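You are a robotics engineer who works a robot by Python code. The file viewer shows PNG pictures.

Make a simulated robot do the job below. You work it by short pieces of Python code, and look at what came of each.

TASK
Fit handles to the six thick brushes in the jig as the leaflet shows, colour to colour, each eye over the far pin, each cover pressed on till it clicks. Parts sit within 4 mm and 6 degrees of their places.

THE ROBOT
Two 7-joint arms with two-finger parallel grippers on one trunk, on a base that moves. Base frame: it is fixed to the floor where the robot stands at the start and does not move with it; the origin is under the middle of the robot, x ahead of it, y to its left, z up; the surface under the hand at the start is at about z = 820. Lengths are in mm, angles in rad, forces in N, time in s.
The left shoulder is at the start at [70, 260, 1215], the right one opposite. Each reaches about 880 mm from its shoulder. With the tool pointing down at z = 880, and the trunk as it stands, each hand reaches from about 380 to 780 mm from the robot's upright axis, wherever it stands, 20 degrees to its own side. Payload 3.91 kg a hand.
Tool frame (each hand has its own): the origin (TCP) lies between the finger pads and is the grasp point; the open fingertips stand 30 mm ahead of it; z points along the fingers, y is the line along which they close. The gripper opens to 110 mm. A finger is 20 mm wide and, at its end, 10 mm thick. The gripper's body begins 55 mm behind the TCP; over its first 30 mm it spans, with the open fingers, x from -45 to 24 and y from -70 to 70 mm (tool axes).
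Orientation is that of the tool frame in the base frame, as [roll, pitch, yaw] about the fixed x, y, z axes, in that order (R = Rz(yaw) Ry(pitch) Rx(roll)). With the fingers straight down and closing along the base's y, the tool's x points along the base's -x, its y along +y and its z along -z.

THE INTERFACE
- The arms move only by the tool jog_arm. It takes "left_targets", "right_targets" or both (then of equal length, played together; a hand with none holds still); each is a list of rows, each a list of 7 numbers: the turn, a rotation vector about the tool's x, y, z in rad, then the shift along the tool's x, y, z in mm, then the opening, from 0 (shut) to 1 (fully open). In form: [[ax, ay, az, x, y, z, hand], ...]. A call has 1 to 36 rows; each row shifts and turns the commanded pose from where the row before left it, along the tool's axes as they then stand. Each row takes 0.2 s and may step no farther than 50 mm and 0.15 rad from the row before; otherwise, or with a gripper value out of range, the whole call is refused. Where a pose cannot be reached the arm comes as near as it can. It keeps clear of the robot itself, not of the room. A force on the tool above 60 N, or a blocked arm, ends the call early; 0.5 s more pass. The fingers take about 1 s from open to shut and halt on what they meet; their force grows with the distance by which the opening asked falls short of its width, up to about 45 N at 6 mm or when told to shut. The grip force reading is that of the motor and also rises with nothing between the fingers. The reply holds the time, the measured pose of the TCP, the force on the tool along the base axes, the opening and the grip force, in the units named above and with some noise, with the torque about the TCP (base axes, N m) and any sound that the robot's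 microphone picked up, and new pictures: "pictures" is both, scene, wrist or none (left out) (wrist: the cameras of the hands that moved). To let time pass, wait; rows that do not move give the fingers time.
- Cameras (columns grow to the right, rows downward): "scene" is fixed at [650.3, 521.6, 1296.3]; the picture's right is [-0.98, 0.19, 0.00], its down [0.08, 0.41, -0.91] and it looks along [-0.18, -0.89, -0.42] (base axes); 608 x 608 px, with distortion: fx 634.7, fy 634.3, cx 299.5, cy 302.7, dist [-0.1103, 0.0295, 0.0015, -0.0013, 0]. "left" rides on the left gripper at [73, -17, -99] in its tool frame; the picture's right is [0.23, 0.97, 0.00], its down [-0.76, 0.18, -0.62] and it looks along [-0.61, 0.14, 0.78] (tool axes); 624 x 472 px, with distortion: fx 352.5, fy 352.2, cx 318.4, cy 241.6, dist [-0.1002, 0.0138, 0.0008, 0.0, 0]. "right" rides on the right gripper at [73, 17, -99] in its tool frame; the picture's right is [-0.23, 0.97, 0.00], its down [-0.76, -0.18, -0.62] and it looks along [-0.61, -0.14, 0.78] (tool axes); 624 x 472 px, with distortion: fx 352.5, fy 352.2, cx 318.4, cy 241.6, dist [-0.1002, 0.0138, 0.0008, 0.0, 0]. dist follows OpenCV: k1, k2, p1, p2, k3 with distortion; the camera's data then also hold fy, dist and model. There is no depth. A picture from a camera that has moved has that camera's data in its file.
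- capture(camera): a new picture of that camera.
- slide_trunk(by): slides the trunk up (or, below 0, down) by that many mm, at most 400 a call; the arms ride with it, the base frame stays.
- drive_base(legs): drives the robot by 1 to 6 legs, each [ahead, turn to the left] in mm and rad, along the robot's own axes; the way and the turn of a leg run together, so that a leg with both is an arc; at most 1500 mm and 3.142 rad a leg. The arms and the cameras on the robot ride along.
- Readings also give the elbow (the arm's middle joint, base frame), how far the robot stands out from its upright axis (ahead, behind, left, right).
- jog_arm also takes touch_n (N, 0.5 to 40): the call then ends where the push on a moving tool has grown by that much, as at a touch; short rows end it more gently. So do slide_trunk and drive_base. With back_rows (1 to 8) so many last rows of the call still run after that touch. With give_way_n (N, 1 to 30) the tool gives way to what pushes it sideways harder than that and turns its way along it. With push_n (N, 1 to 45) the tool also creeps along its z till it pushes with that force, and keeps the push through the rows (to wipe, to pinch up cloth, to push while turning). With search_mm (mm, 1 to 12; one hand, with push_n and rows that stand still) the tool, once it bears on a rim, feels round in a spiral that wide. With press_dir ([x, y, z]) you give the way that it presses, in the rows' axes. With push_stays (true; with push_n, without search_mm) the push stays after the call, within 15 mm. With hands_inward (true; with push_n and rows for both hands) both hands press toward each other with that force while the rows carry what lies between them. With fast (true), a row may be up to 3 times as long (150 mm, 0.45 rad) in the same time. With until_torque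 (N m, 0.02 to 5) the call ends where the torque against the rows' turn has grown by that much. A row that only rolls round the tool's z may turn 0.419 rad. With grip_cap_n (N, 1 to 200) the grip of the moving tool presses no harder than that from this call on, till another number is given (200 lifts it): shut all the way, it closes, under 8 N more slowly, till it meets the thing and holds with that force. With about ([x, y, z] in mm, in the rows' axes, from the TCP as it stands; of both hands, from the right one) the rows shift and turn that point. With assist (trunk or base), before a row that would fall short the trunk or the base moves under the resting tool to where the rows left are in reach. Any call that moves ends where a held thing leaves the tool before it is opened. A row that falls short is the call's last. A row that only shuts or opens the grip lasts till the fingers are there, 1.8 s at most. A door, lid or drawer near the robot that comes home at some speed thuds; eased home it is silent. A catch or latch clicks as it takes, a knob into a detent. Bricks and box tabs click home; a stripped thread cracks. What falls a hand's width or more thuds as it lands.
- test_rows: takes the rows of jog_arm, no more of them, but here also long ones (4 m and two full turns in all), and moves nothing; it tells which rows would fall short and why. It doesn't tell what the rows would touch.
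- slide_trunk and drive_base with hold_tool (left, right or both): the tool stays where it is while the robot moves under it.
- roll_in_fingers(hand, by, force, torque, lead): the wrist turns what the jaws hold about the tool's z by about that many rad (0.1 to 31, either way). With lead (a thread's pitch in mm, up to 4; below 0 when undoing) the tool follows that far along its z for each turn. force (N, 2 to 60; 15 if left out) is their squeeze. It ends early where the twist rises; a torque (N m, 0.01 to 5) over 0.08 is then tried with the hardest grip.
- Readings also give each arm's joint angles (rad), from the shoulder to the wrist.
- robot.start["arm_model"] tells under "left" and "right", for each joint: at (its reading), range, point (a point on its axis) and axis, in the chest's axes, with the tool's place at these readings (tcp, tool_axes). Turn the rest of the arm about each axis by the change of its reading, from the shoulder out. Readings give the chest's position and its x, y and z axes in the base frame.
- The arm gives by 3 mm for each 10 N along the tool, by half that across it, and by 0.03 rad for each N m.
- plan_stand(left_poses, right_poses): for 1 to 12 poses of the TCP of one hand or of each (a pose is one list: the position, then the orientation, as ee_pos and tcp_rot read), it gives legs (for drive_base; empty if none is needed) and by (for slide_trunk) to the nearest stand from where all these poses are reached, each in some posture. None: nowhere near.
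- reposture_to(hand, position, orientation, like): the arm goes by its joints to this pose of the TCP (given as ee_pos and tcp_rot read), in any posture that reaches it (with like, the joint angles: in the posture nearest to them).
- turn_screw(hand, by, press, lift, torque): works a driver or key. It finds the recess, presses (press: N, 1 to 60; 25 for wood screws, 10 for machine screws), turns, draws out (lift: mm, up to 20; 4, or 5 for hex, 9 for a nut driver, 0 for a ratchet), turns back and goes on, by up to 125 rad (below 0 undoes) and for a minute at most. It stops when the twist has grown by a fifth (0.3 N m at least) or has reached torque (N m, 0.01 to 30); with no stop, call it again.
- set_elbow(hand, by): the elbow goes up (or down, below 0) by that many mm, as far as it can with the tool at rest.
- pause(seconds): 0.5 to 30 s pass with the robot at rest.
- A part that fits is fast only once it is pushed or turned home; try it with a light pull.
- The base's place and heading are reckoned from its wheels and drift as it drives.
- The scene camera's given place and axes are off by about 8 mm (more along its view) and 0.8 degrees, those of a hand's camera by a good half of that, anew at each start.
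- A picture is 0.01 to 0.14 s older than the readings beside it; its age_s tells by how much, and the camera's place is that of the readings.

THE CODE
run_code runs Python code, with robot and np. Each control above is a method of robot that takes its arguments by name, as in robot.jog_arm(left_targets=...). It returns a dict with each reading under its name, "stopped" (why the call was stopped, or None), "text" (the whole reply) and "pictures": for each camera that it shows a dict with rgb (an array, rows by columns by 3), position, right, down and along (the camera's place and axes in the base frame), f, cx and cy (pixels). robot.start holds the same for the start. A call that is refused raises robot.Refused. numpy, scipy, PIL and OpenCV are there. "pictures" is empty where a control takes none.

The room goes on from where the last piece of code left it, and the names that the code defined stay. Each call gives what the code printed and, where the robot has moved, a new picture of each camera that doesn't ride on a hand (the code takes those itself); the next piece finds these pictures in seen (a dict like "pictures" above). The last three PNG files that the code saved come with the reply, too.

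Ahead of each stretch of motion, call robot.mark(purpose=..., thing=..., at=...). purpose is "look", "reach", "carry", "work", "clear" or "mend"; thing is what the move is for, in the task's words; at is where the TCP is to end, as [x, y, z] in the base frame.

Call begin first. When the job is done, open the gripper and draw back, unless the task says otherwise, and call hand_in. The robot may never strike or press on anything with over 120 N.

Request:
begin()

```text
The code runs in /workdir/runs/start0.
time: 0.0
left_ee_pos: [315.0, -28.4, 1076.7]
left_tcp_rot: [3.141, 0.0, -3.141]
left_contact_force: [0.6, -0.5, -0.5]
left_wrist_torque: [-0.02, 0.01, -0.01]
left_grip_width: 110.0
left_grip_force: 0.1
left_joint angles: [2.159, -0.098, -1.656, 2.143, -1.115, 0.407, -2.402]
left_elbow: [383.6, 191.0, 1420.5]
right_ee_pos: [365.0, -452.7, 1163.9]
right_tcp_rot: [-3.141, -0.001, -3.141]
right_contact_force: [-0.5, -0.3, -0.9]
right_wrist_torque: [-0.01, 0.04, 0.0]
right_grip_width: 110.1
right_grip_force: 0.1
right_joint angles: [-0.124, 2.297, 0.274, 2.159, -1.194, 0.635, 2.435]
right_elbow: [130.8, -538.7, 1466.5]
trunk travel left (down, up): [-725.0, 215.0]
robot x, y, heading: [0.2, -1.0, 0.002]
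stands out: [466.0, 284.0, 323.0, 622.0]
chest position: [0.2, 0.4, 1214.5]
chest axes: [[1.0, 0.0, -0.0001], [0.0, 1.0, 0.0002], [0.0001, -0.0002, 1.0]]
at 0 s; pictures: scene
```

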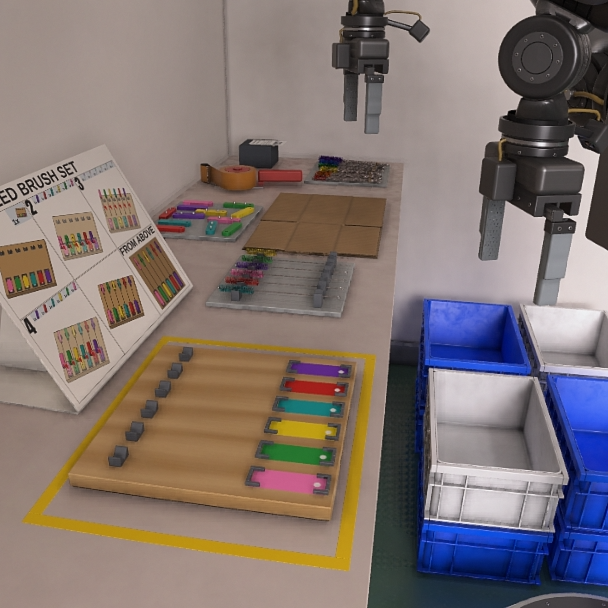

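```python
from PIL import Image
import cv2, json
print(robot.start.keys())
def save(p,name,scale=1):
    im=Image.fromarray(p['rgb'])
    if scale!=1: im=im.resize((int(im.width*scale),int(im.height*scale)),Image.LANCZOS)
    im.save(name)
P={}
for c in ['scene','left','right']:
    r=robot.capture(camera=c)
    print(r.keys())
    p=r['pictures'][c]; P[c]=p
    print({k:v for k,v in p.items() if k!='rgb'})
    save(p,c+'0.png',2)
print(robot.start['arm_model'])
```

```text
dict_keys(['stopped', 'text', 'time', 'left_ee_pos', 'left_tcp_rot', 'left_contact_force', 'left_wrist_torque', 'left_grip_width', 'left_grip_force', 'left_joint angles', 'left_elbow', 'right_ee_pos', 'right_tcp_rot', 'right_contact_force', 'right_wrist_torque', 'right_grip_width', 'right_grip_force', 'right_joint angles', 'right_elbow', 'trunk travel left (down, up)', 'robot x, y, heading', 'stands out', 'chest position', 'chest axes', 'pictures', 'arm_model'])
dict_keys(['stopped', 'text', 'taken', 'pictures'])
{'position': array([ 650.3,  521.6, 1296.3]), 'right': array([-0.981,  0.194,  0.   ]), 'down': array([ 0.081 ,  0.4093, -0.9088]), 'along': array([-0.1763, -0.8915, -0.4172]), 'f': 634.7, 'cx': 299.5, 'cy': 302.7, 'fy': 634.3, 'dist': array([-0.1103,  0.0295,  0.0015, -0.0013,  0.    ]), 'model': 'radial', 'age_s': 0.046}
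dict_keys(['stopped', 'text', 'taken', 'pictures'])
{'position': array([ 242.3,  -45.9, 1176.7]), 'right': array([-2.280e-01,  9.737e-01,  8.000e-04]), 'down': array([0.762 , 0.1778, 0.6228]), 'along': array([ 0.6062,  0.1426, -0.7824]), 'f': 352.5, 'cx': 318.4, 'cy': 241.6, 'fy': 352.2, 'dist': array([-0.1002,  0.0138,  0.0008,  0.    ,  0.    ]), 'model': 'radial', 'age_s': 0.025}
dict_keys(['stopped', 'text', 'taken', 'pictures'])
{'position': array([ 292. , -436.3, 1262. ]), 'right': array([2.264e-01, 9.740e-01, 2.000e-04]), 'down': array([ 0.7625, -0.1774,  0.6221]), 'along': array([ 0.606 , -0.1407, -0.7829]), 'f': 352.5, 'cx': 318.4, 'cy': 241.6, 'fy': 352.2, 'dist': array([-0.1002,  0.0138,  0.0008,  0.    ,  0.    ]), 'model': 'radial', 'age_s': 0.041}
{'left': {'at': [2.15862, -0.09774, -1.65649, 2.14326, -1.11509, 0.40719, -2.4007], 'range': [[-1.15192, 2.96706], [-0.40143, 2.56563], [-2.56563, 2.56563], [0.03491, 2.51327], [-1.46608, 1.46608], [-2.00713, 2.00713], [-3.00197, 3.00197]], 'point': [[69.8, 188.1, 0.0], [69.8, 260.4, 0.0], [163.9, 249.4, 62.7], [382.2, 192.8, 205.0], [292.6, -7.6, 123.6], [315.2, -28.3, 52.4], [315.3, -28.3, -2.6]], 'axis': [[0.0, -1.0, 0.0002], [-0.5547, 0.0002, 0.8321], [-0.8281, 0.0975, -0.552], [0.5596, 0.085, -0.8244], [-0.6779, 0.6191, -0.3963], [0.6743, 0.7384, 0.0], [-0.0003, 0.0003, 1.0]], 'slides': [False, False, False, False, False, False, False], 'tcp': [315.3, -28.4, -137.6], 'tool_axes': [[-1.0, -0.0008, -0.0003], [-0.0008, 1.0, -0.0003], [0.0003, -0.0003, -1.0]]}, 'right': {'at': [-0.12357, 2.29598, 0.27471, 2.15915, -1.19346, 0.63547, 2.43491], 'range': [[-1.15192, 2.96706], [-0.40143, 2.56563], [-2.56563, 2.56563], [0.03491, 2.51327], [-1.46608, 1.46608], [-2.00713, 2.00713], [-3.00197, 3.00197]], 'point': [[69.8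, -187.5, 0.1], [69.8, -259.9, 0.1], [79.1, -344.8, 74.9], [131.2, -537.4, 251.8], [328.8, -422.5, 201.5], [363.8, -452.4, 139.1], [363.9, -452.4, 84.1]], 'axis': [[0.0, -1.0, 0.0002], [-0.9924, 0.0, 0.1232], [0.0817, -0.7482, 0.6584], [-0.1804, 0.6386, 0.7481], [0.6119, -0.5226, 0.5937], [0.6494, 0.7604, 0.0001], [0.0001, 0.0, -1.0]], 'slides': [False, False, False, False, False, False, False], 'tcp': [363.9, -452.4, -50.9], 'tool_axes': [[-1.0, 0.0002, -0.0001], [0.0002, 1.0, 0.0], [0.0001, 0.0, -1.0]]}}
at 0 s; pictures: scene0.png, left0.png, right0.png
```

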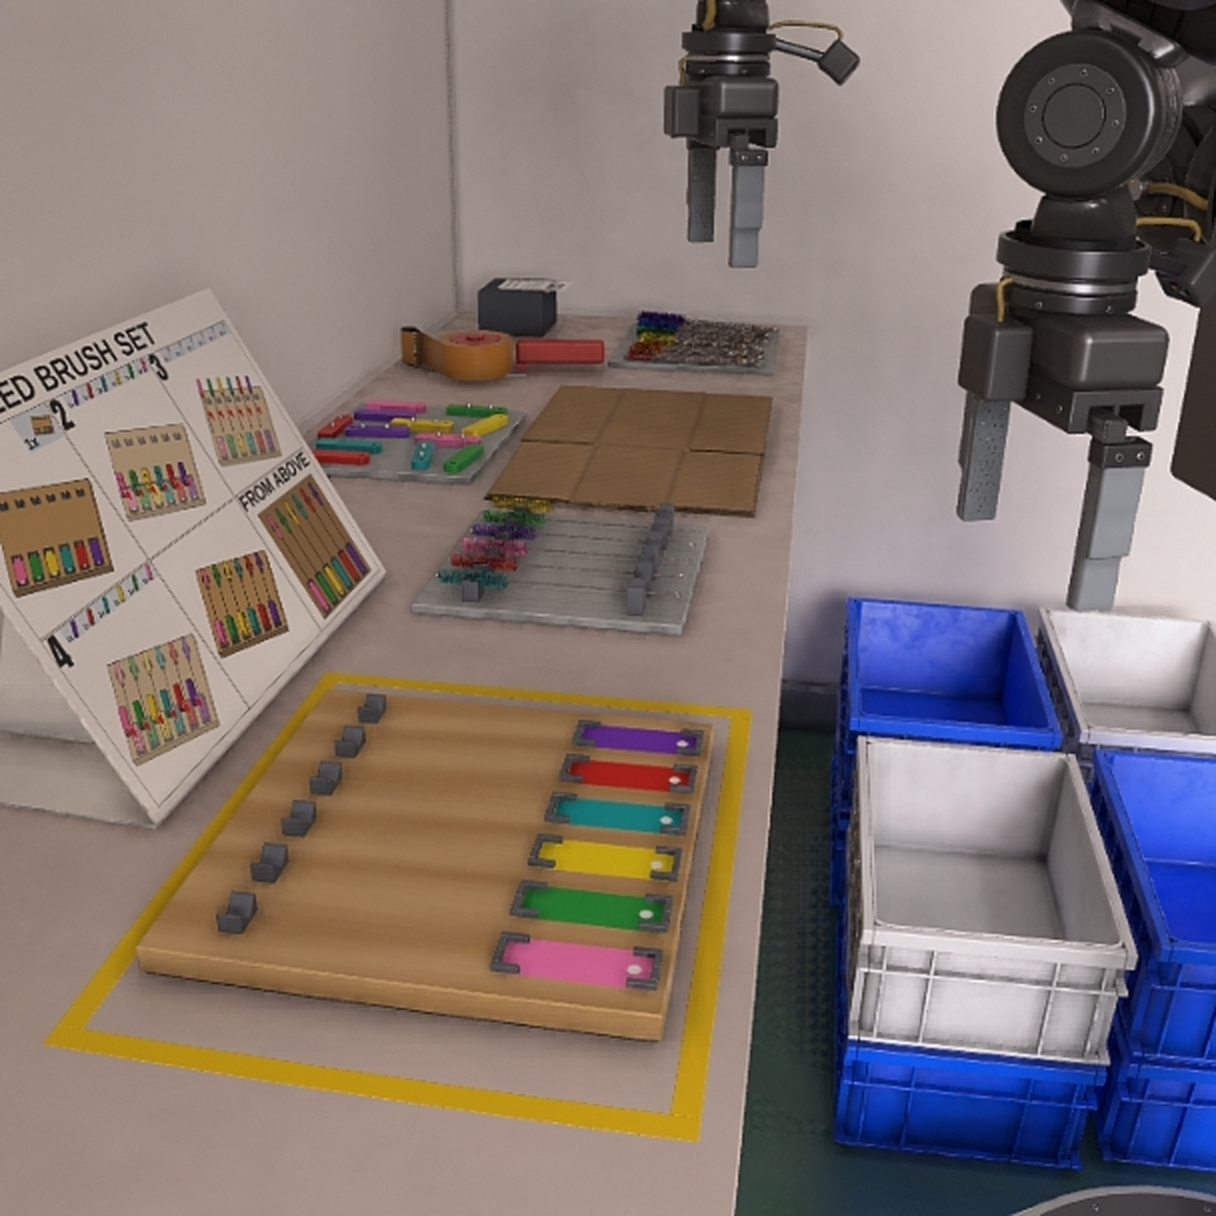

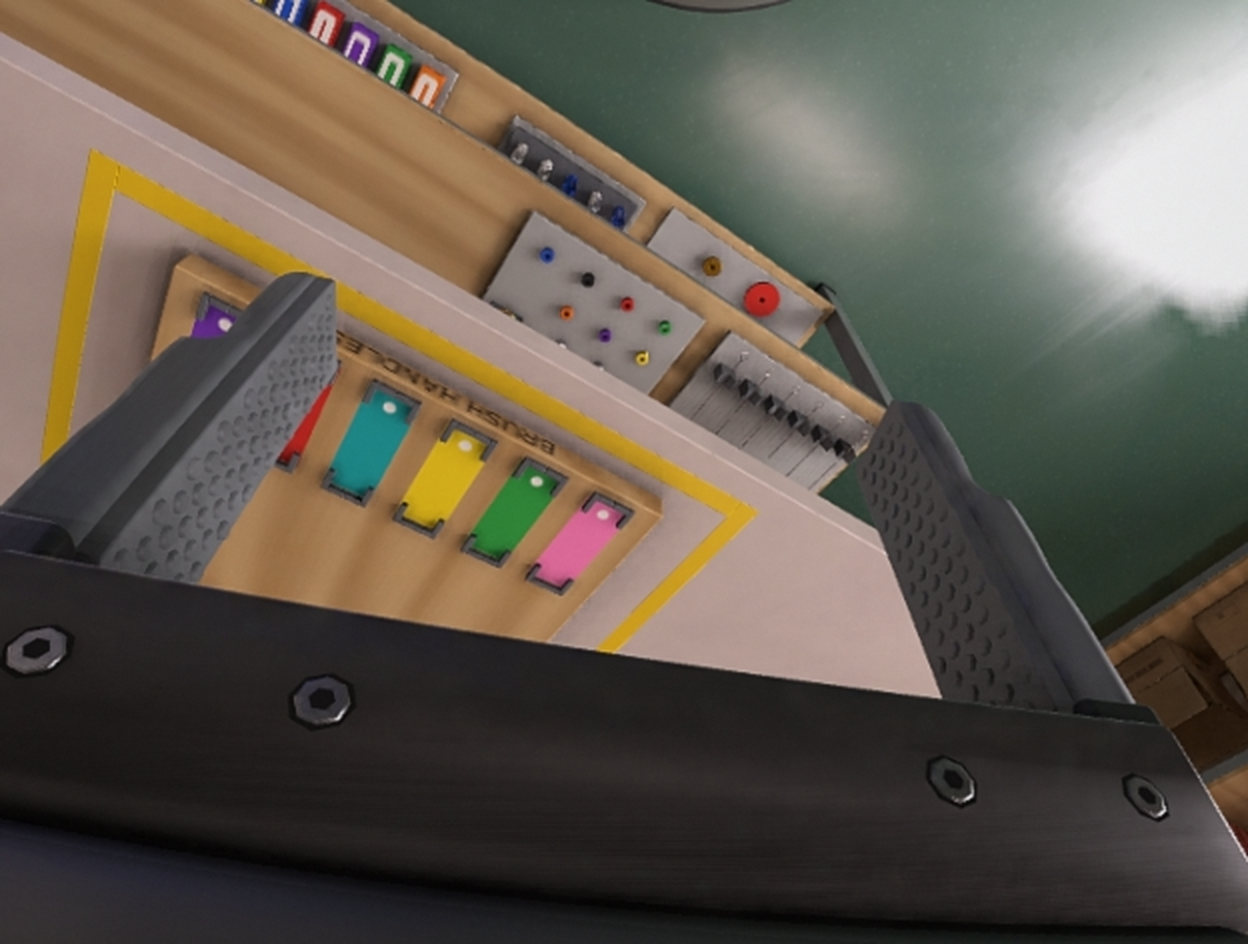

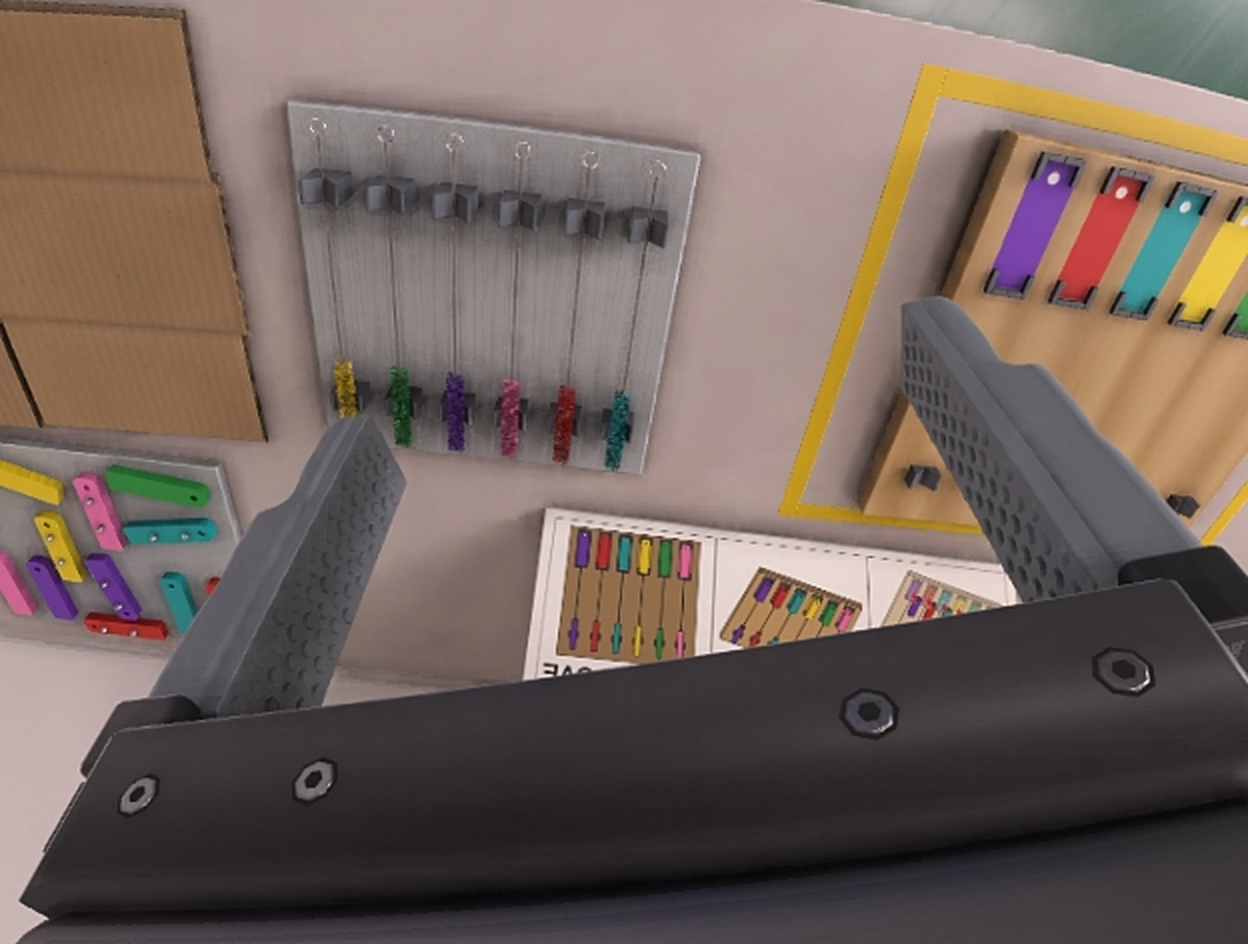

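```python
from scipy.spatial.transform import Rotation as Rot
def Kof(p): return np.array([[p['f'],0,p['cx']],[0,p['fy'],p['cy']],[0,0,1.]])
def Rcam(p):
    R=np.array([p['right'],p['down'],p['along']],float).T
    u,s,vt=np.linalg.svd(R); return u@vt
def ray(p,uv):
    uv=np.array(uv,float).reshape(-1,1,2)
    n=cv2.undistortPointsIter(uv,Kof(p),np.array(p['dist'],float),None,None,(3,50,1e-9)).reshape(-1,2)
    d=np.c_[n,np.ones(len(n))]@Rcam(p).T
    return d/np.linalg.norm(d,axis=1)[:,None]
def onz(p,uv,z):
    d=ray(p,uv); o=np.array(p['position'],float)
    return o+d*((z-o[2])/d[:,2])[:,None]
def proj(p,X):
    X=np.array(X,float).reshape(-1,3)
    c=(X-p['position'])@Rcam(p)
    x=c[:,0]/c[:,2]; y=c[:,1]/c[:,2]
    k1,k2,p1,p2,k3=p['dist']; r2=x*x+y*y
    f=1+k1*r2+k2*r2*r2+k3*r2**3
    xd=x*f+2*p1*x*y+p2*(r2+2*x*x); yd=y*f+p1*(r2+2*y*y)+2*p2*x*y
    uv=np.c_[p['f']*xd+p['cx'],p['fy']*yd+p['cy']]
    uv[(c[:,2]<=0)|(r2>3)]=-1e4
    return uv
def top(p,z,x0,x1,y0,y1,s=3,grid=0):
    # image up = +x, left=+y
    xs=x1-np.arange(int((x1-x0)*s))/s; ys=y1-np.arange(int((y1-y0)*s))/s
    Y,X=np.meshgrid(ys,xs)
    uv=proj(p,np.c_[X.ravel(),Y.ravel(),np.full(X.size,z)]).reshape(X.shape+(2,)).astype(np.float32)
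    im=cv2.remap(p['rgb'],uv[...,0],uv[...,1],cv2.INTER_CUBIC)
    im=np.ascontiguousarray(im)
    if grid:
        for x in np.arange(np.ceil(x0/grid)*grid,x1,grid):
            r=int((x1-x)*s); cv2.line(im,(0,r),(12,r),(0,0,0),1); cv2.putText(im,str(int(x)),(14,r+4),0,0.45,(0,0,0),1)
        for y in np.arange(np.ceil(y0/grid)*grid,y1,grid):
            c=int((y1-y)*s); cv2.line(im,(c,0),(c,12),(0,0,0),1); cv2.putText(im,str(int(y)),(c-16,26),0,0.45,(0,0,0),1)
    return im
def sv(im,name): Image.fromarray(im).save(name)
def crop(p,u0,v0,u1,v1,s,name,rot=False):
    im=Image.fromarray(p['rgb'][v0:v1,u0:u1]).resize((int((u1-u0)*s),int((v1-v0)*s)),Image.BICUBIC)
    if rot: im=im.rotate(180)
    im.save(name)
crop(P['scene'],0,135,205,420,5,'a.png')
sv(top(P['scene'],820,300,900,-1300,300,0.8,100),'b.png')
sv(top(P['right'],820,300,800,-900,0,1.5,50),'c.png')
```

```text
at 0 s; pictures: a.png, b.png, c.png
```

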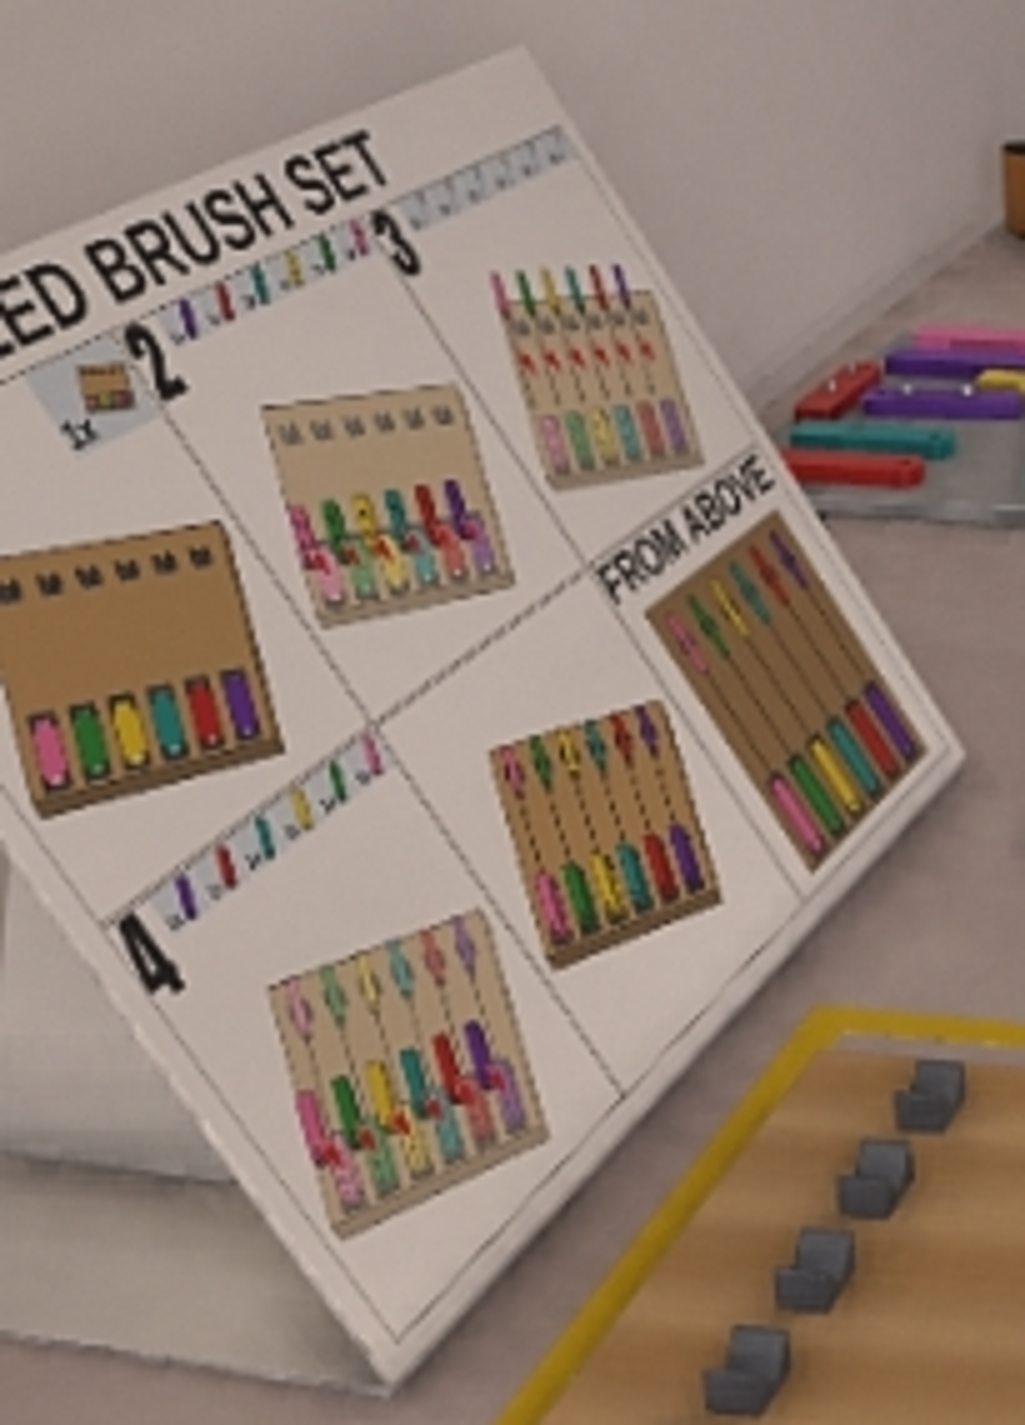

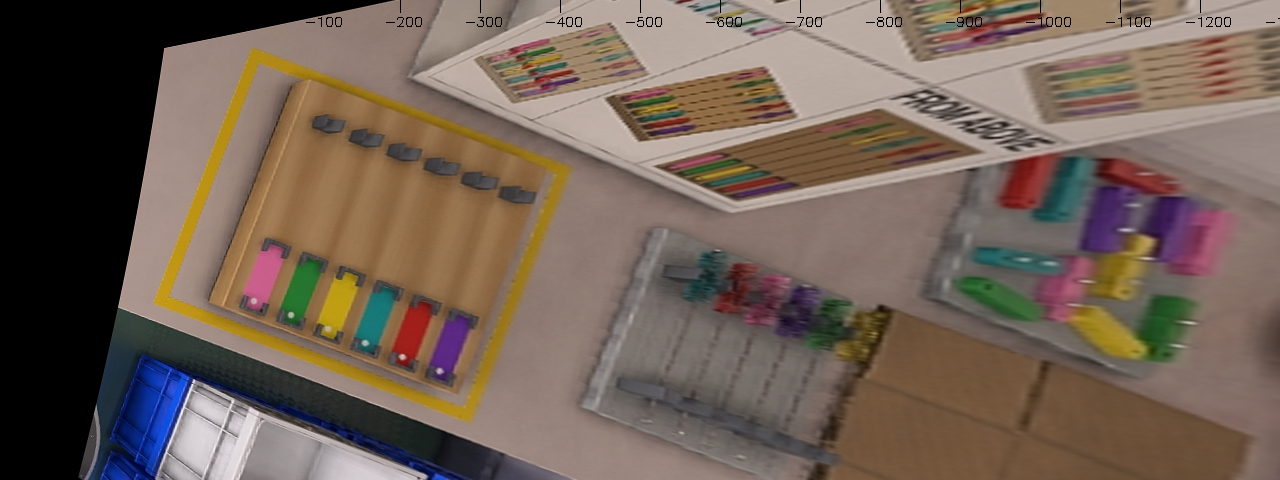

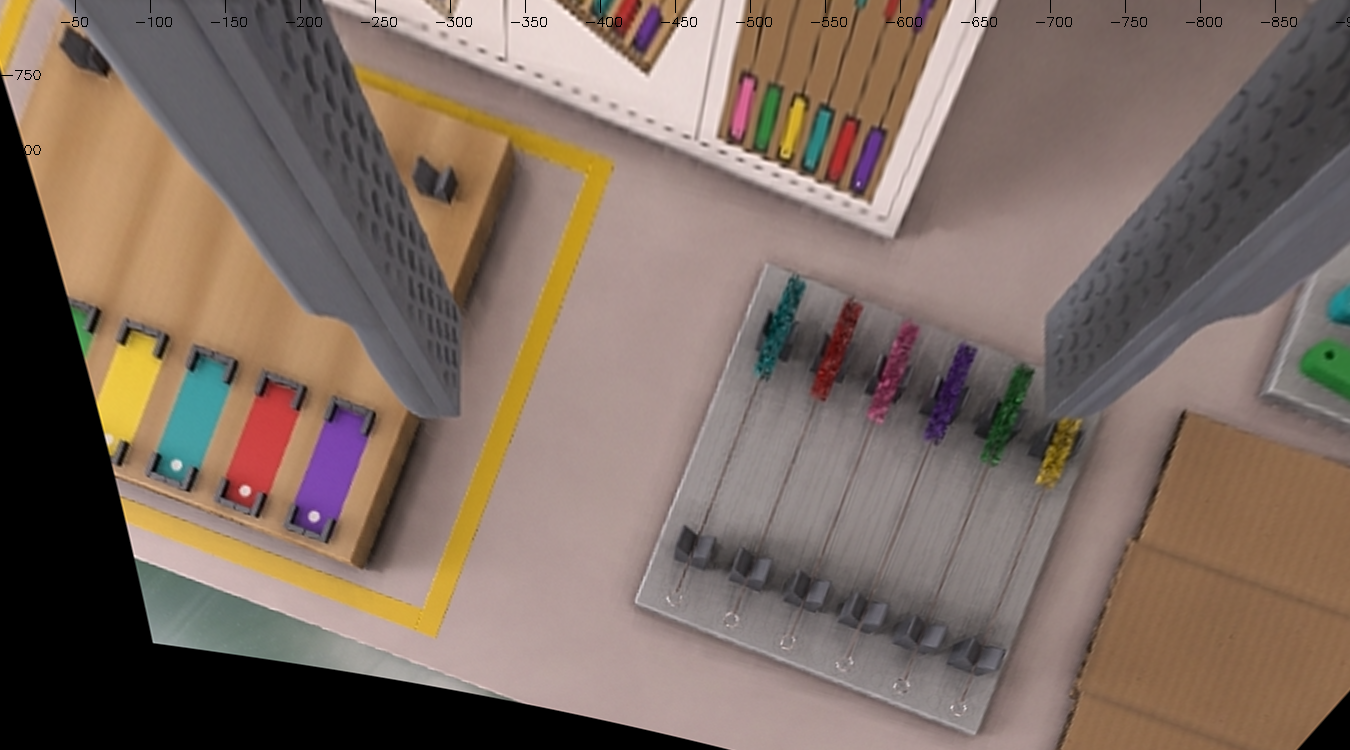

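```python
S=P['scene']
print('crate floor',onz(S,[(418,572),(540,583),(550,581),(608,584)],0))
print('base',onz(S,[(520,606),(560,594),(600,594)],0),onz(S,[(520,606),(560,594),(600,594)],250))
print('table edge',onz(S,[(368,606),(390,350),(403,163)],820))
print('table edge R',onz(P['right'],[(410,0),(624,50)],820))
for z in [200,300,400,500]:
    print(z,onz(S,[(428,467),(567,478),(430,369),(538,377),(423,299),(514,305)],z).round())
sv(top(P['right'],825,350,800,-1250,-750,2.4,50),'a.png')
sv(top(P['scene'],825,350,800,-1250,-750,2.4,50),'b.png')
crop(P['right'],0,210,140,330,8,'c.png',True)
```

```text
crate floor [[ 125.1137378  -559.3110729     0.        ]
 [-166.86520684 -455.03847838    0.        ]
 [-195.43171611 -454.74527403    0.        ]
 [-337.15415339 -409.70465782    0.        ]]
base [[ -82.31905808 -402.26953922    0.        ]
 [-198.64673115 -411.55805494    0.        ]
 [-298.12530341 -386.8512695     0.        ]] [[  58.97135658 -224.09520858  250.        ]
 [ -34.92175793 -231.59237282  250.        ]
 [-115.21523178 -211.65045381  250.        ]]
table edge [[  514.70528365   151.88278606   820.        ]
 [  345.39133518  -296.35356087   820.        ]
 [ -137.86794289 -1583.62216096   820.        ]]
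table edge R [[ 332.57226558 -344.45805428  820.        ]
 [ 428.67118473  -88.32585558  820.        ]]
200 [[   54.  -724.   200.]
 [ -290.  -601.   200.]
 [ -143. -1207.   200.]
 [ -481. -1082.   200.]
 [ -331. -1757.   200.]
 [ -685. -1626.   200.]]
300 [[  109.  -611.   300.]
 [ -204.  -498.   300.]
 [  -70. -1049.   300.]
 [ -378.  -936.   300.]
 [ -241. -1549.   300.]
 [ -564. -1430.   300.]]
400 [[  163.  -497.   400.]
 [ -118.  -396.   400.]
 [    2.  -892.   400.]
 [ -275.  -790.   400.]
 [ -152. -1341.   400.]
 [ -442. -1234.   400.]]
500 [[  217.  -383.   500.]
 [  -32.  -294.   500.]
 [   74.  -734.   500.]
 [ -171.  -643.   500.]
 [  -62. -1133.   500.]
 [ -320. -1038.   500.]]
at 0 s; pictures: a.png, b.png, c.png
```

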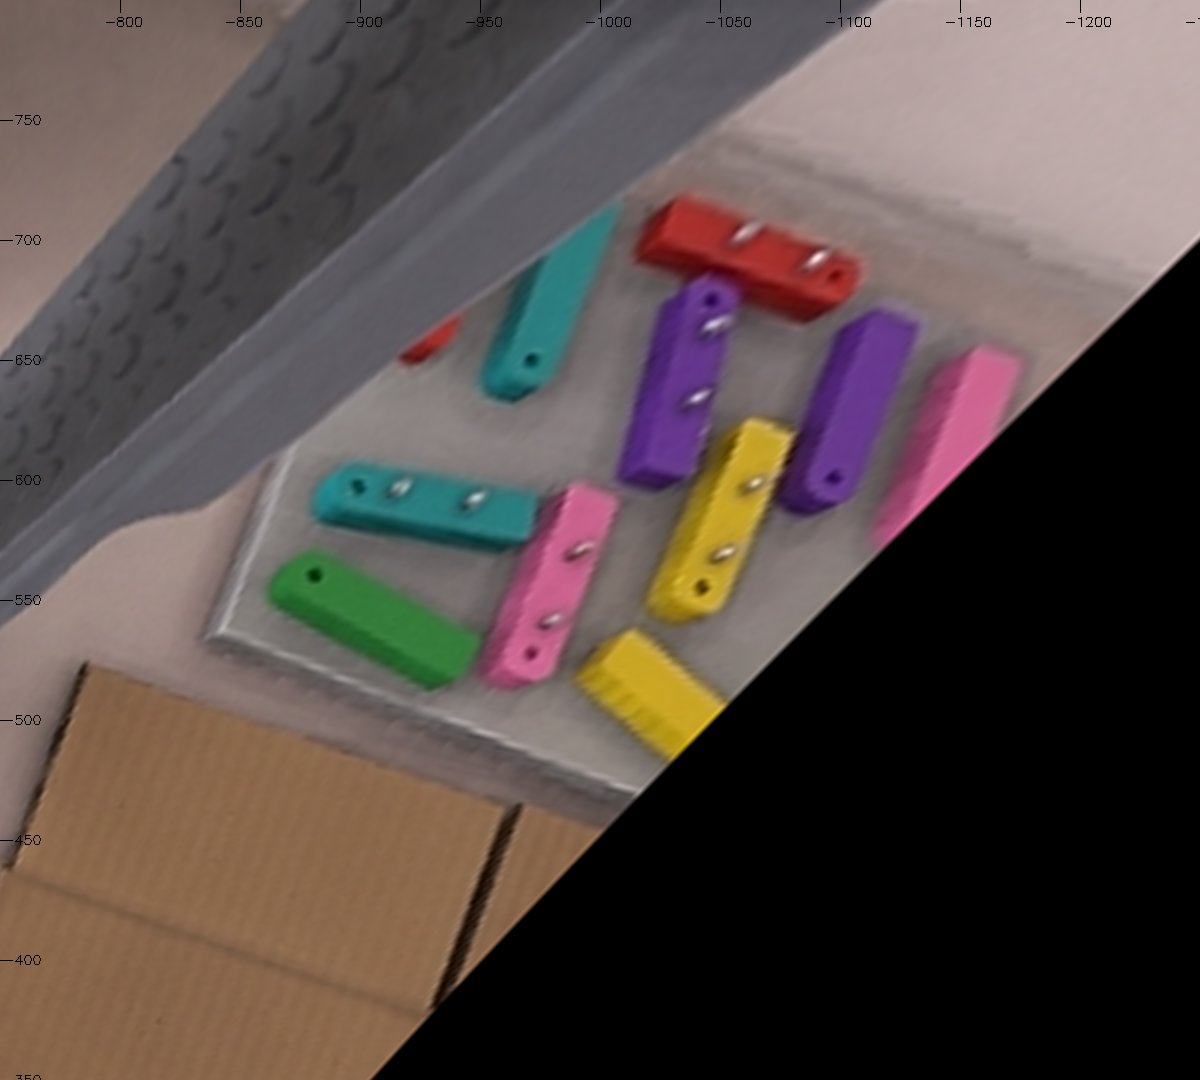

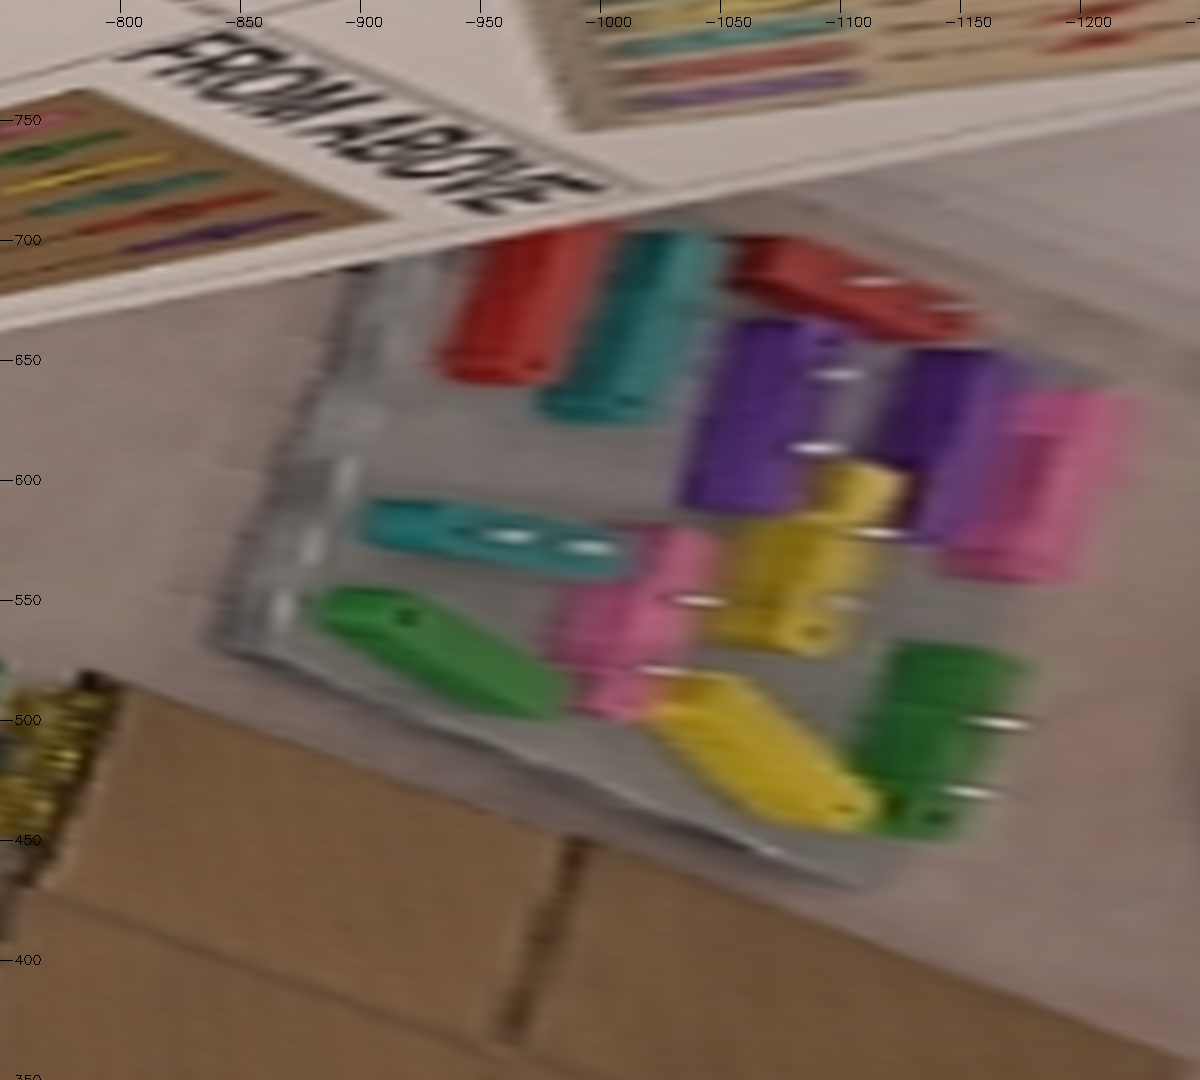

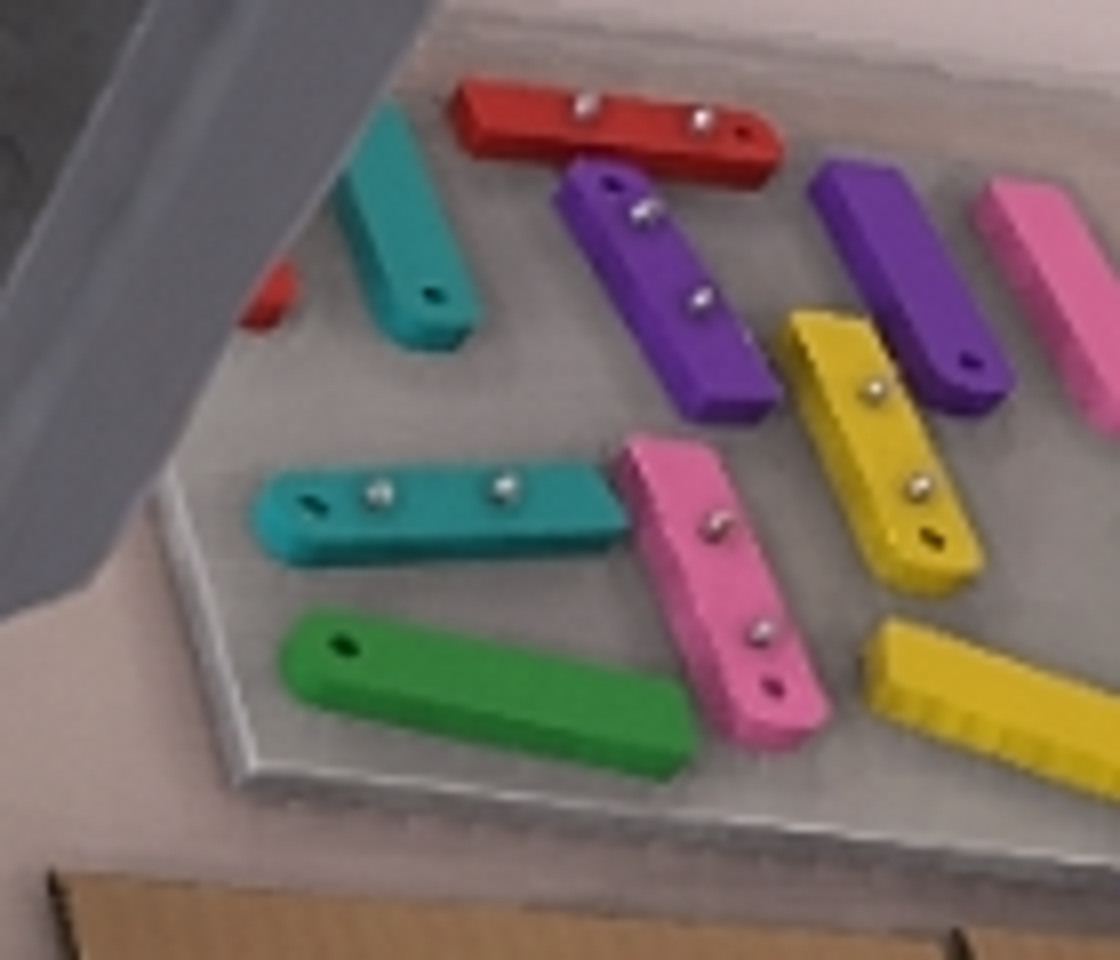

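```python
print(onz(S,[(405,365),(405,342)],0))
def pose(x,y,z,yaw): return [x,y,z,np.pi,0,np.pi+yaw]
for nm,ps in [('green cover',[pose(540,-910,860,-0.35)]),('pink cover',[pose(610,-1130,860,-0.35)]),('red base',[pose(690,-1055,860,-0.35)]),
   ('all',[pose(540,-910,860,-0.35),pose(610,-1130,860,-0.35),pose(690,-1055,860,-0.35),pose(490,-1090,860,-0.35)]),
   ('all+jig',[pose(610,-1130,860,-0.35),pose(690,-1055,860,-0.35),pose(490,-220,880,-0.35),pose(570,0,880,-0.35)])]:
    try:
        r=robot.plan_stand(right_poses=ps); print(nm,r['text'])
    except Exception as e: print(nm,e)
a=np.radians(-20.4)
U=np.array([np.cos(a),np.sin(a),0]); V=np.array([-np.sin(a),np.cos(a),0])
L=P['left']
for z in [100,200,300,400]:
    X=onz(L,[(190,0),(410,147),(415,150),(445,202)],z); print(z,(X@U).round(),(X@V).round())
X=onz(L,[(0,18),(440,272)],820); print((X@U).round(),(X@V).round())
X=onz(L,[(325,0),(360,5),(395,0)],200); print(X.round())
crop(S,380,270,608,608,3.5,'a.png')
crop(L,100,0,624,280,2.5,'b.png',True)
```

```text
[[ -199.19051669 -1572.624909       0.        ]
 [ -266.39242444 -1759.89254502     0.        ]]
green cover legs: [[0.0, -1.107], [167.7, 0.0], [0.0, 1.368]]
by: -100.0
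pink cover legs: None
by: None
red base legs: None
by: None
all legs: None
by: None
all+jig legs: None
by: None
100 [465. 463. 462. 549.] [-216.  547.  568.  798.]
200 [444. 443. 442. 521.] [-192.  500.  519.  727.]
300 [424. 423. 421. 492.] [-168.  453.  470.  657.]
400 [403. 402. 401. 464.] [-144.  406.  421.  587.]
[421. 430.] [-198.  372.]
[[283. -19. 200.]
 [274.  64. 200.]
 [243. 142. 200.]]
at 0 s; pictures: scene, a.png, b.png
```

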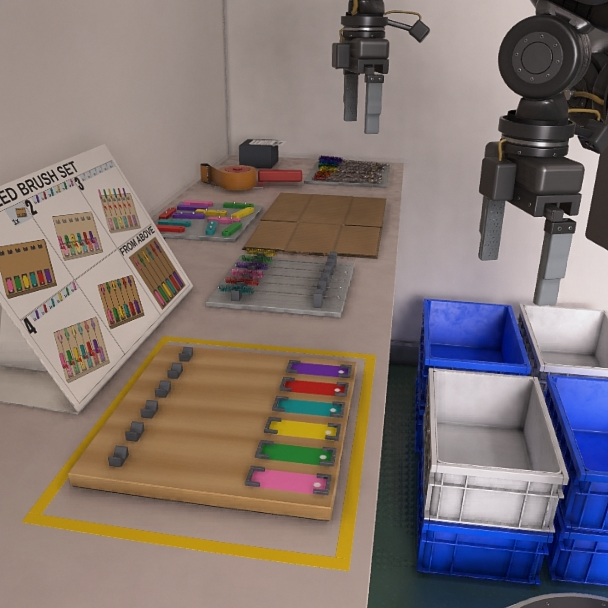

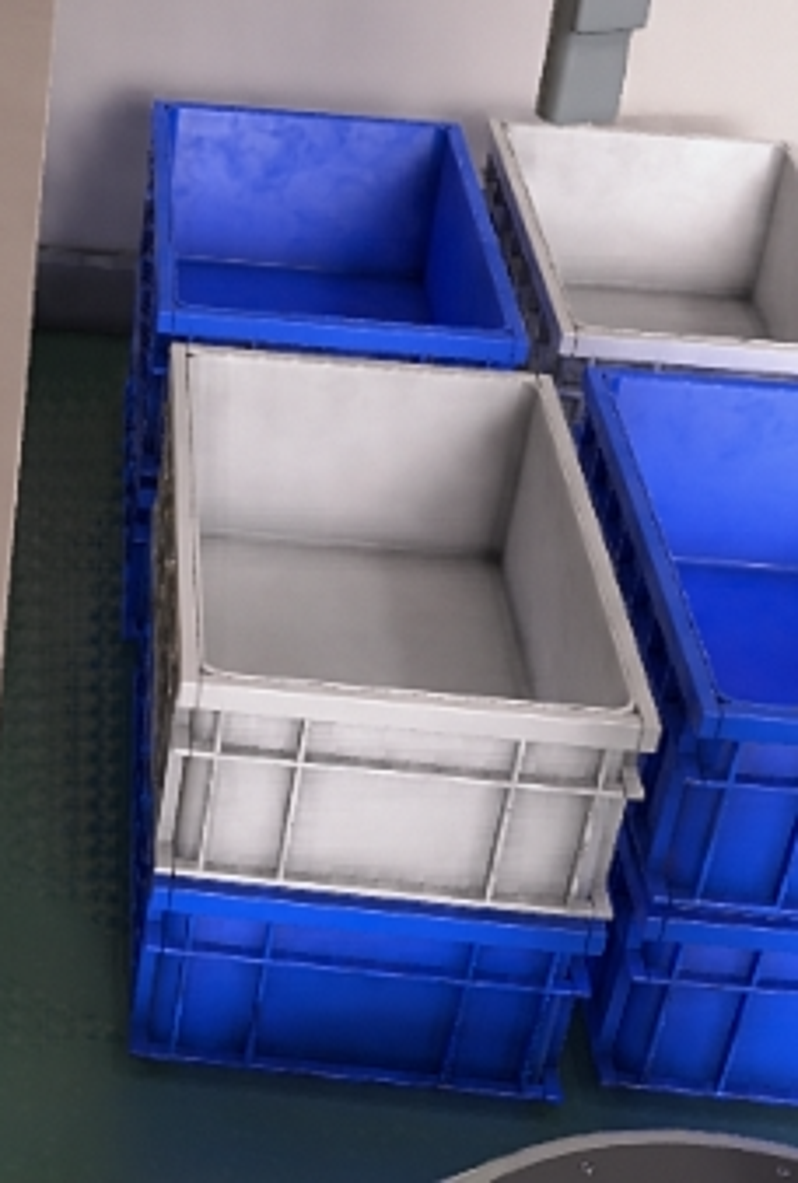

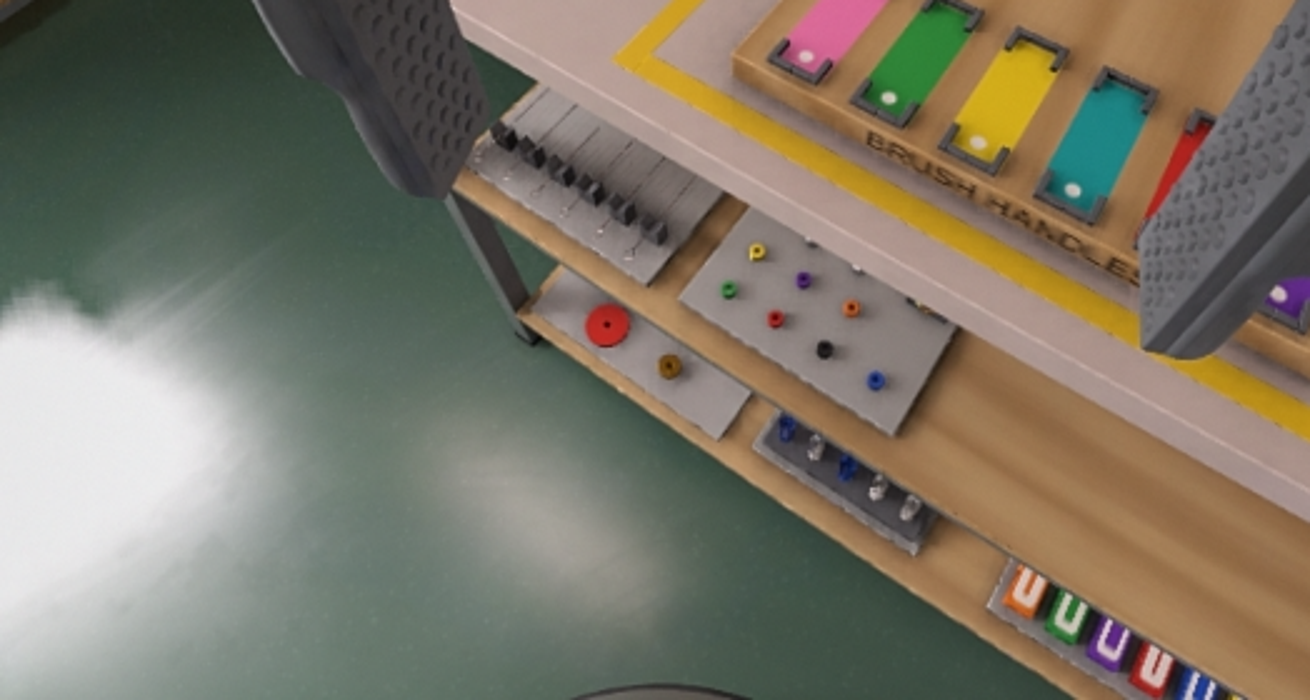

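```python
AM=robot.start['arm_model']
def fk(side,q,full=False):
    m=AM[side]; R=np.eye(3); t=np.zeros(3); pts=[]; axs=[]
    for i in range(7):
        p=R@np.array(m['point'][i])+t; ax=R@np.array(m['axis'][i]); ax/=np.linalg.norm(ax)
        pts.append(p); axs.append(ax)
        Ri=Rot.from_rotvec(ax*(q[i]-m['at'][i])).as_matrix()
        R=Ri@R; t=Ri@(t-p)+p
    tcp=R@np.array(m['tcp'])+t; Rt=R@np.array(m['tool_axes']).T
    return (tcp,Rt,np.array(pts),np.array(axs)) if full else (tcp,Rt)
from scipy.optimize import least_squares
def ik(side,p,R,q0=None,marg=0.03,w=0.5):
    m=AM[side]; lo=np.array(m['range'])[:,0]+marg; hi=np.array(m['range'])[:,1]-marg
    q0=np.clip(np.array(m['at'] if q0 is None else q0,float),lo+1e-3,hi-1e-3)
    def f(q):
        t,Rt=fk(side,q); return np.r_[t-p,300*Rot.from_matrix(Rt@R.T).as_rotvec(),w*(q-q0)]
    s=least_squares(f,q0,bounds=(lo,hi),max_nfev=100); e=f(s.x)
    return s.x,np.linalg.norm(e[:3]),np.linalg.norm(e[3:6])/300
def Rtool(yaw,tilt=0):
    # yaw: direction (base) of the tool's -x; tilt>0: fingers lean toward that direction (camera side goes back)
    R0=np.array([[-1,0,0],[0,1,0],[0,0,-1.]]).T
    return Rot.from_euler('z',yaw).as_matrix()@Rot.from_euler('y',-tilt).as_matrix()@R0
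def P6(p,R): return list(map(float,p))+list(map(float,Rot.from_matrix(R).as_euler('xyz')))
print(Rtool(0,0.5)[:,2])
for nm,p,yw in [('pink cover',(600,-1115,865),-22),('red base',(680,-1045,865),-110),('purple cov',(615,-1085,865),-22),('green base',(490,-1085,865),-22)]:
    for t in [0,15,25,35,45,60]:
        R=Rtool(np.radians(yw),np.radians(t)); pp=np.array(p)-np.array([0,0,25])-25*R[:,2]
        r=robot.plan_stand(right_poses=[P6(pp,R)])
        s=''
        if r.get('legs'):
            x=np.zeros(3);h=0
            for d,th in r['legs']:
                x+=d*np.array([np.cos(h+th/2),np.sin(h+th/2),0]); h+=th
            s=(round(x@U),round(x@V),round(np.degrees(h)),r['by'])
        print(nm,t,s)
```

```text
[ 0.47942554  0.         -0.87758256]
pink cover 0 
pink cover 15 
pink cover 25 
pink cover 35 
pink cover 45 
pink cover 60 
red base 0 
red base 15 
red base 25 
red base 35 
red base 45 
red base 60 
purple cov 0 
purple cov 15 
purple cov 25 
purple cov 35 
purple cov 45 
purple cov 60 
green base 0 
green base 15 
green base 25 
green base 35 
green base 45 (123, -114, 0, -200.0)
green base 60 (123, -114, 0, -200.0)
at 0 s; pictures: scene
```

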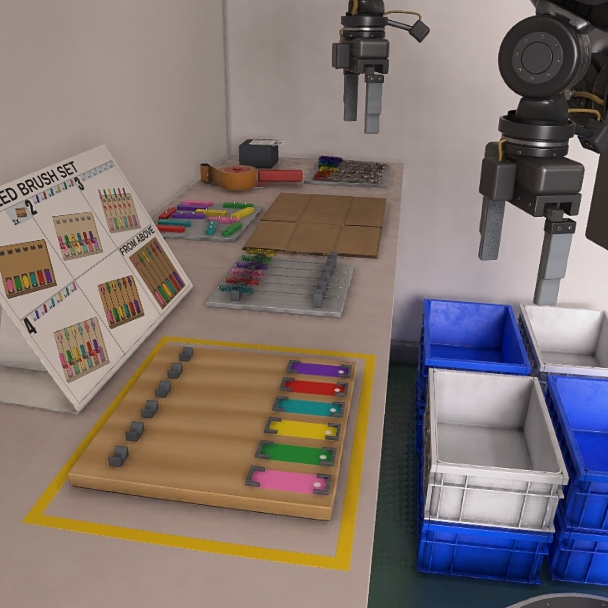

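```python
Rr=P['right']
def c2p(x,y): return (140-x/8-0.5+0,330-y/8-0.5)   # from rotated crop c.png
raw={'red_b':((742,133),(490,100)),'pur_b':((612,185),(735,395)),'pur_c':((968,360),(865,165)),'yel_b':((932,538),(828,315)),
'pink_b':((772,688),(672,440)),'teal_b':((313,503),(608,495)),'teal_c':((433,294),(355,100)),'green_c':((345,646),(680,712))}
parts0={}
for k,(h,e) in raw.items():
    X=onz(Rr,[c2p(*h),c2p(*e)],840); d=X[1]-X[0]; c=X[0]+d/np.linalg.norm(d)*32
    parts0[k]=(c,np.degrees(np.arctan2(d[1],d[0])))
    print(k,c.round(),round(np.linalg.norm(d)),round(parts0[k][1]),'uv',round(c@U),round(c@V))
parts0['pink_c']=(parts0['pur_c'][0]+np.array([-15,-42,0]),-22)
parts0['green_b']=(np.array([485,-1070,840.]),-15)
parts0['yel_c']=(np.array([495,-1005,840.]),50)
parts0['red_c']=(np.array([680,-910,840.]),-22)
def Rz(a): return Rot.from_euler('z',a).as_matrix()
def reach(stand,h,zc,p,R,q0=None):
    o=stand[0]*U+stand[1]*V+np.array([0,0,zc]); Rc=Rz(h)
    return ik('right',Rc.T@(p-o),Rc.T@R,q0 if q0 is not None else [0.5,1.4,0,0.4,0,1.0,1.0],w=0.2)
for stand in [(150,-160),(170,-185)]:
  for zc in [1010]:
    print(stand,zc)
    for k,(c,an) in parts0.items():
        yw=(an+58+90)%180-90-58
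        res=None
        for t in range(0,75,5):
            R=Rtool(np.radians(yw),np.radians(t)); pp=c-np.array([0,0,5])-22*R[:,2]
            best=min((reach(stand,np.radians(15),zc,pp,R,q0) for q0 in ([0.5,1.4,0,0.4,0,1.0,1.0],[0,1.5,0.3,0.4,0,1.0,2.],[1.5,1.4,-1.5,0.4,0,-1.0,-1.0])),key=lambda r:r[1]+300*r[2])
            if best[1]<1 and best[2]<0.005: res=(t,best[0].round(2)); break
        print('  ',k,round(yw),res)
```

```text
red_b [  684. -1045.   840.] 65 68 uv 1005 -741
pur_b [  631. -1016.   840.] 71 164 uv 946 -732
pur_c [  621. -1087.   840.] 69 -22 uv 961 -802
yel_b [  576. -1034.   840.] 70 -23 uv 900 -768
pink_b [ 549. -965.  840.] 71 -23 uv 851 -713
teal_b [ 582. -915.  840.] 71 -101 uv 864 -655
teal_c [ 668. -965.  840.] 69 -21 uv 962 -671
green_c [ 537. -894.  840.] 69 -117 uv 815 -651
(150, -160) 1010
   red_b -112 None
   pur_b -16 (10, array([-0.91,  1.96, -0.43,  0.41, -0.24,  1.26,  2.22]))
   pur_c -22 (30, array([-0.63,  1.8 , -0.34,  0.4 , -0.36,  0.95,  2.01]))
   yel_b -23 (5, array([-0.83,  1.93, -0.58,  0.41, -0.31,  1.32,  2.22]))
   pink_b -23 (0, array([-0.44,  2.02, -0.49,  0.81, -1.07,  0.94,  1.72]))
   teal_b -101 (0, array([-0.46,  1.95, -0.04,  0.82, -1.42,  0.6 ,  2.97]))
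   teal_c -21 (5, array([-0.98,  2.08, -0.39,  0.49, -0.34,  1.26,  2.34]))
   green_c -117 None
   pink_c -22 (45, array([-0.43,  1.65, -0.2 ,  0.28, -0.42,  0.82,  1.7 ]))
   green_b -15 (0, array([-0.76,  1.79, -0.78,  0.24, -0.21,  1.49,  2.05]))
   yel_c -130 (0, array([ 1.57,  1.27, -0.28,  0.06,  1.34, -1.86, -0.08]))
   red_c -22 (0, array([-0.92,  2.19, -0.38,  0.68, -0.5 ,  1.22,  2.32]))
(170, -185) 1010
   red_b -112 (30, array([ 1.36,  1.1 , -0.3 ,  0.29, -0.15, -1.55,  1.35]))
   pur_b -16 (0, array([-0.96,  2.03, -0.51,  0.45, -0.25,  1.37,  2.27]))
   pur_c -22 (15, array([-1.06,  1.85, -0.32,  0.2 , -0.02,  1.3 ,  2.44]))
   yel_b -23 (0, array([-0.7 ,  2.01, -0.66,  0.62, -0.5 ,  1.25,  2.1 ]))
   pink_b -23 (0, array([-0.15,  1.99, -0.48,  1.01, -1.24,  0.69,  1.71]))
   teal_b -101 None
   teal_c -21 (0, array([-0.89,  2.14, -0.44,  0.65, -0.47,  1.24,  2.28]))
   green_c -117 None
   pink_c -22 (30, array([-0.56,  1.77, -0.39,  0.35, -0.42,  0.98,  1.92]))
   green_b -15 (0, array([-0.42,  1.93, -0.86,  0.6 , -0.78,  1.21,  1.58]))
   yel_c -130 None
   red_c -22 (0, array([-0.75,  2.21, -0.34,  0.89, -0.7 ,  1.04,  2.22]))
at 0 s; pictures: none, as the robot has not moved
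```

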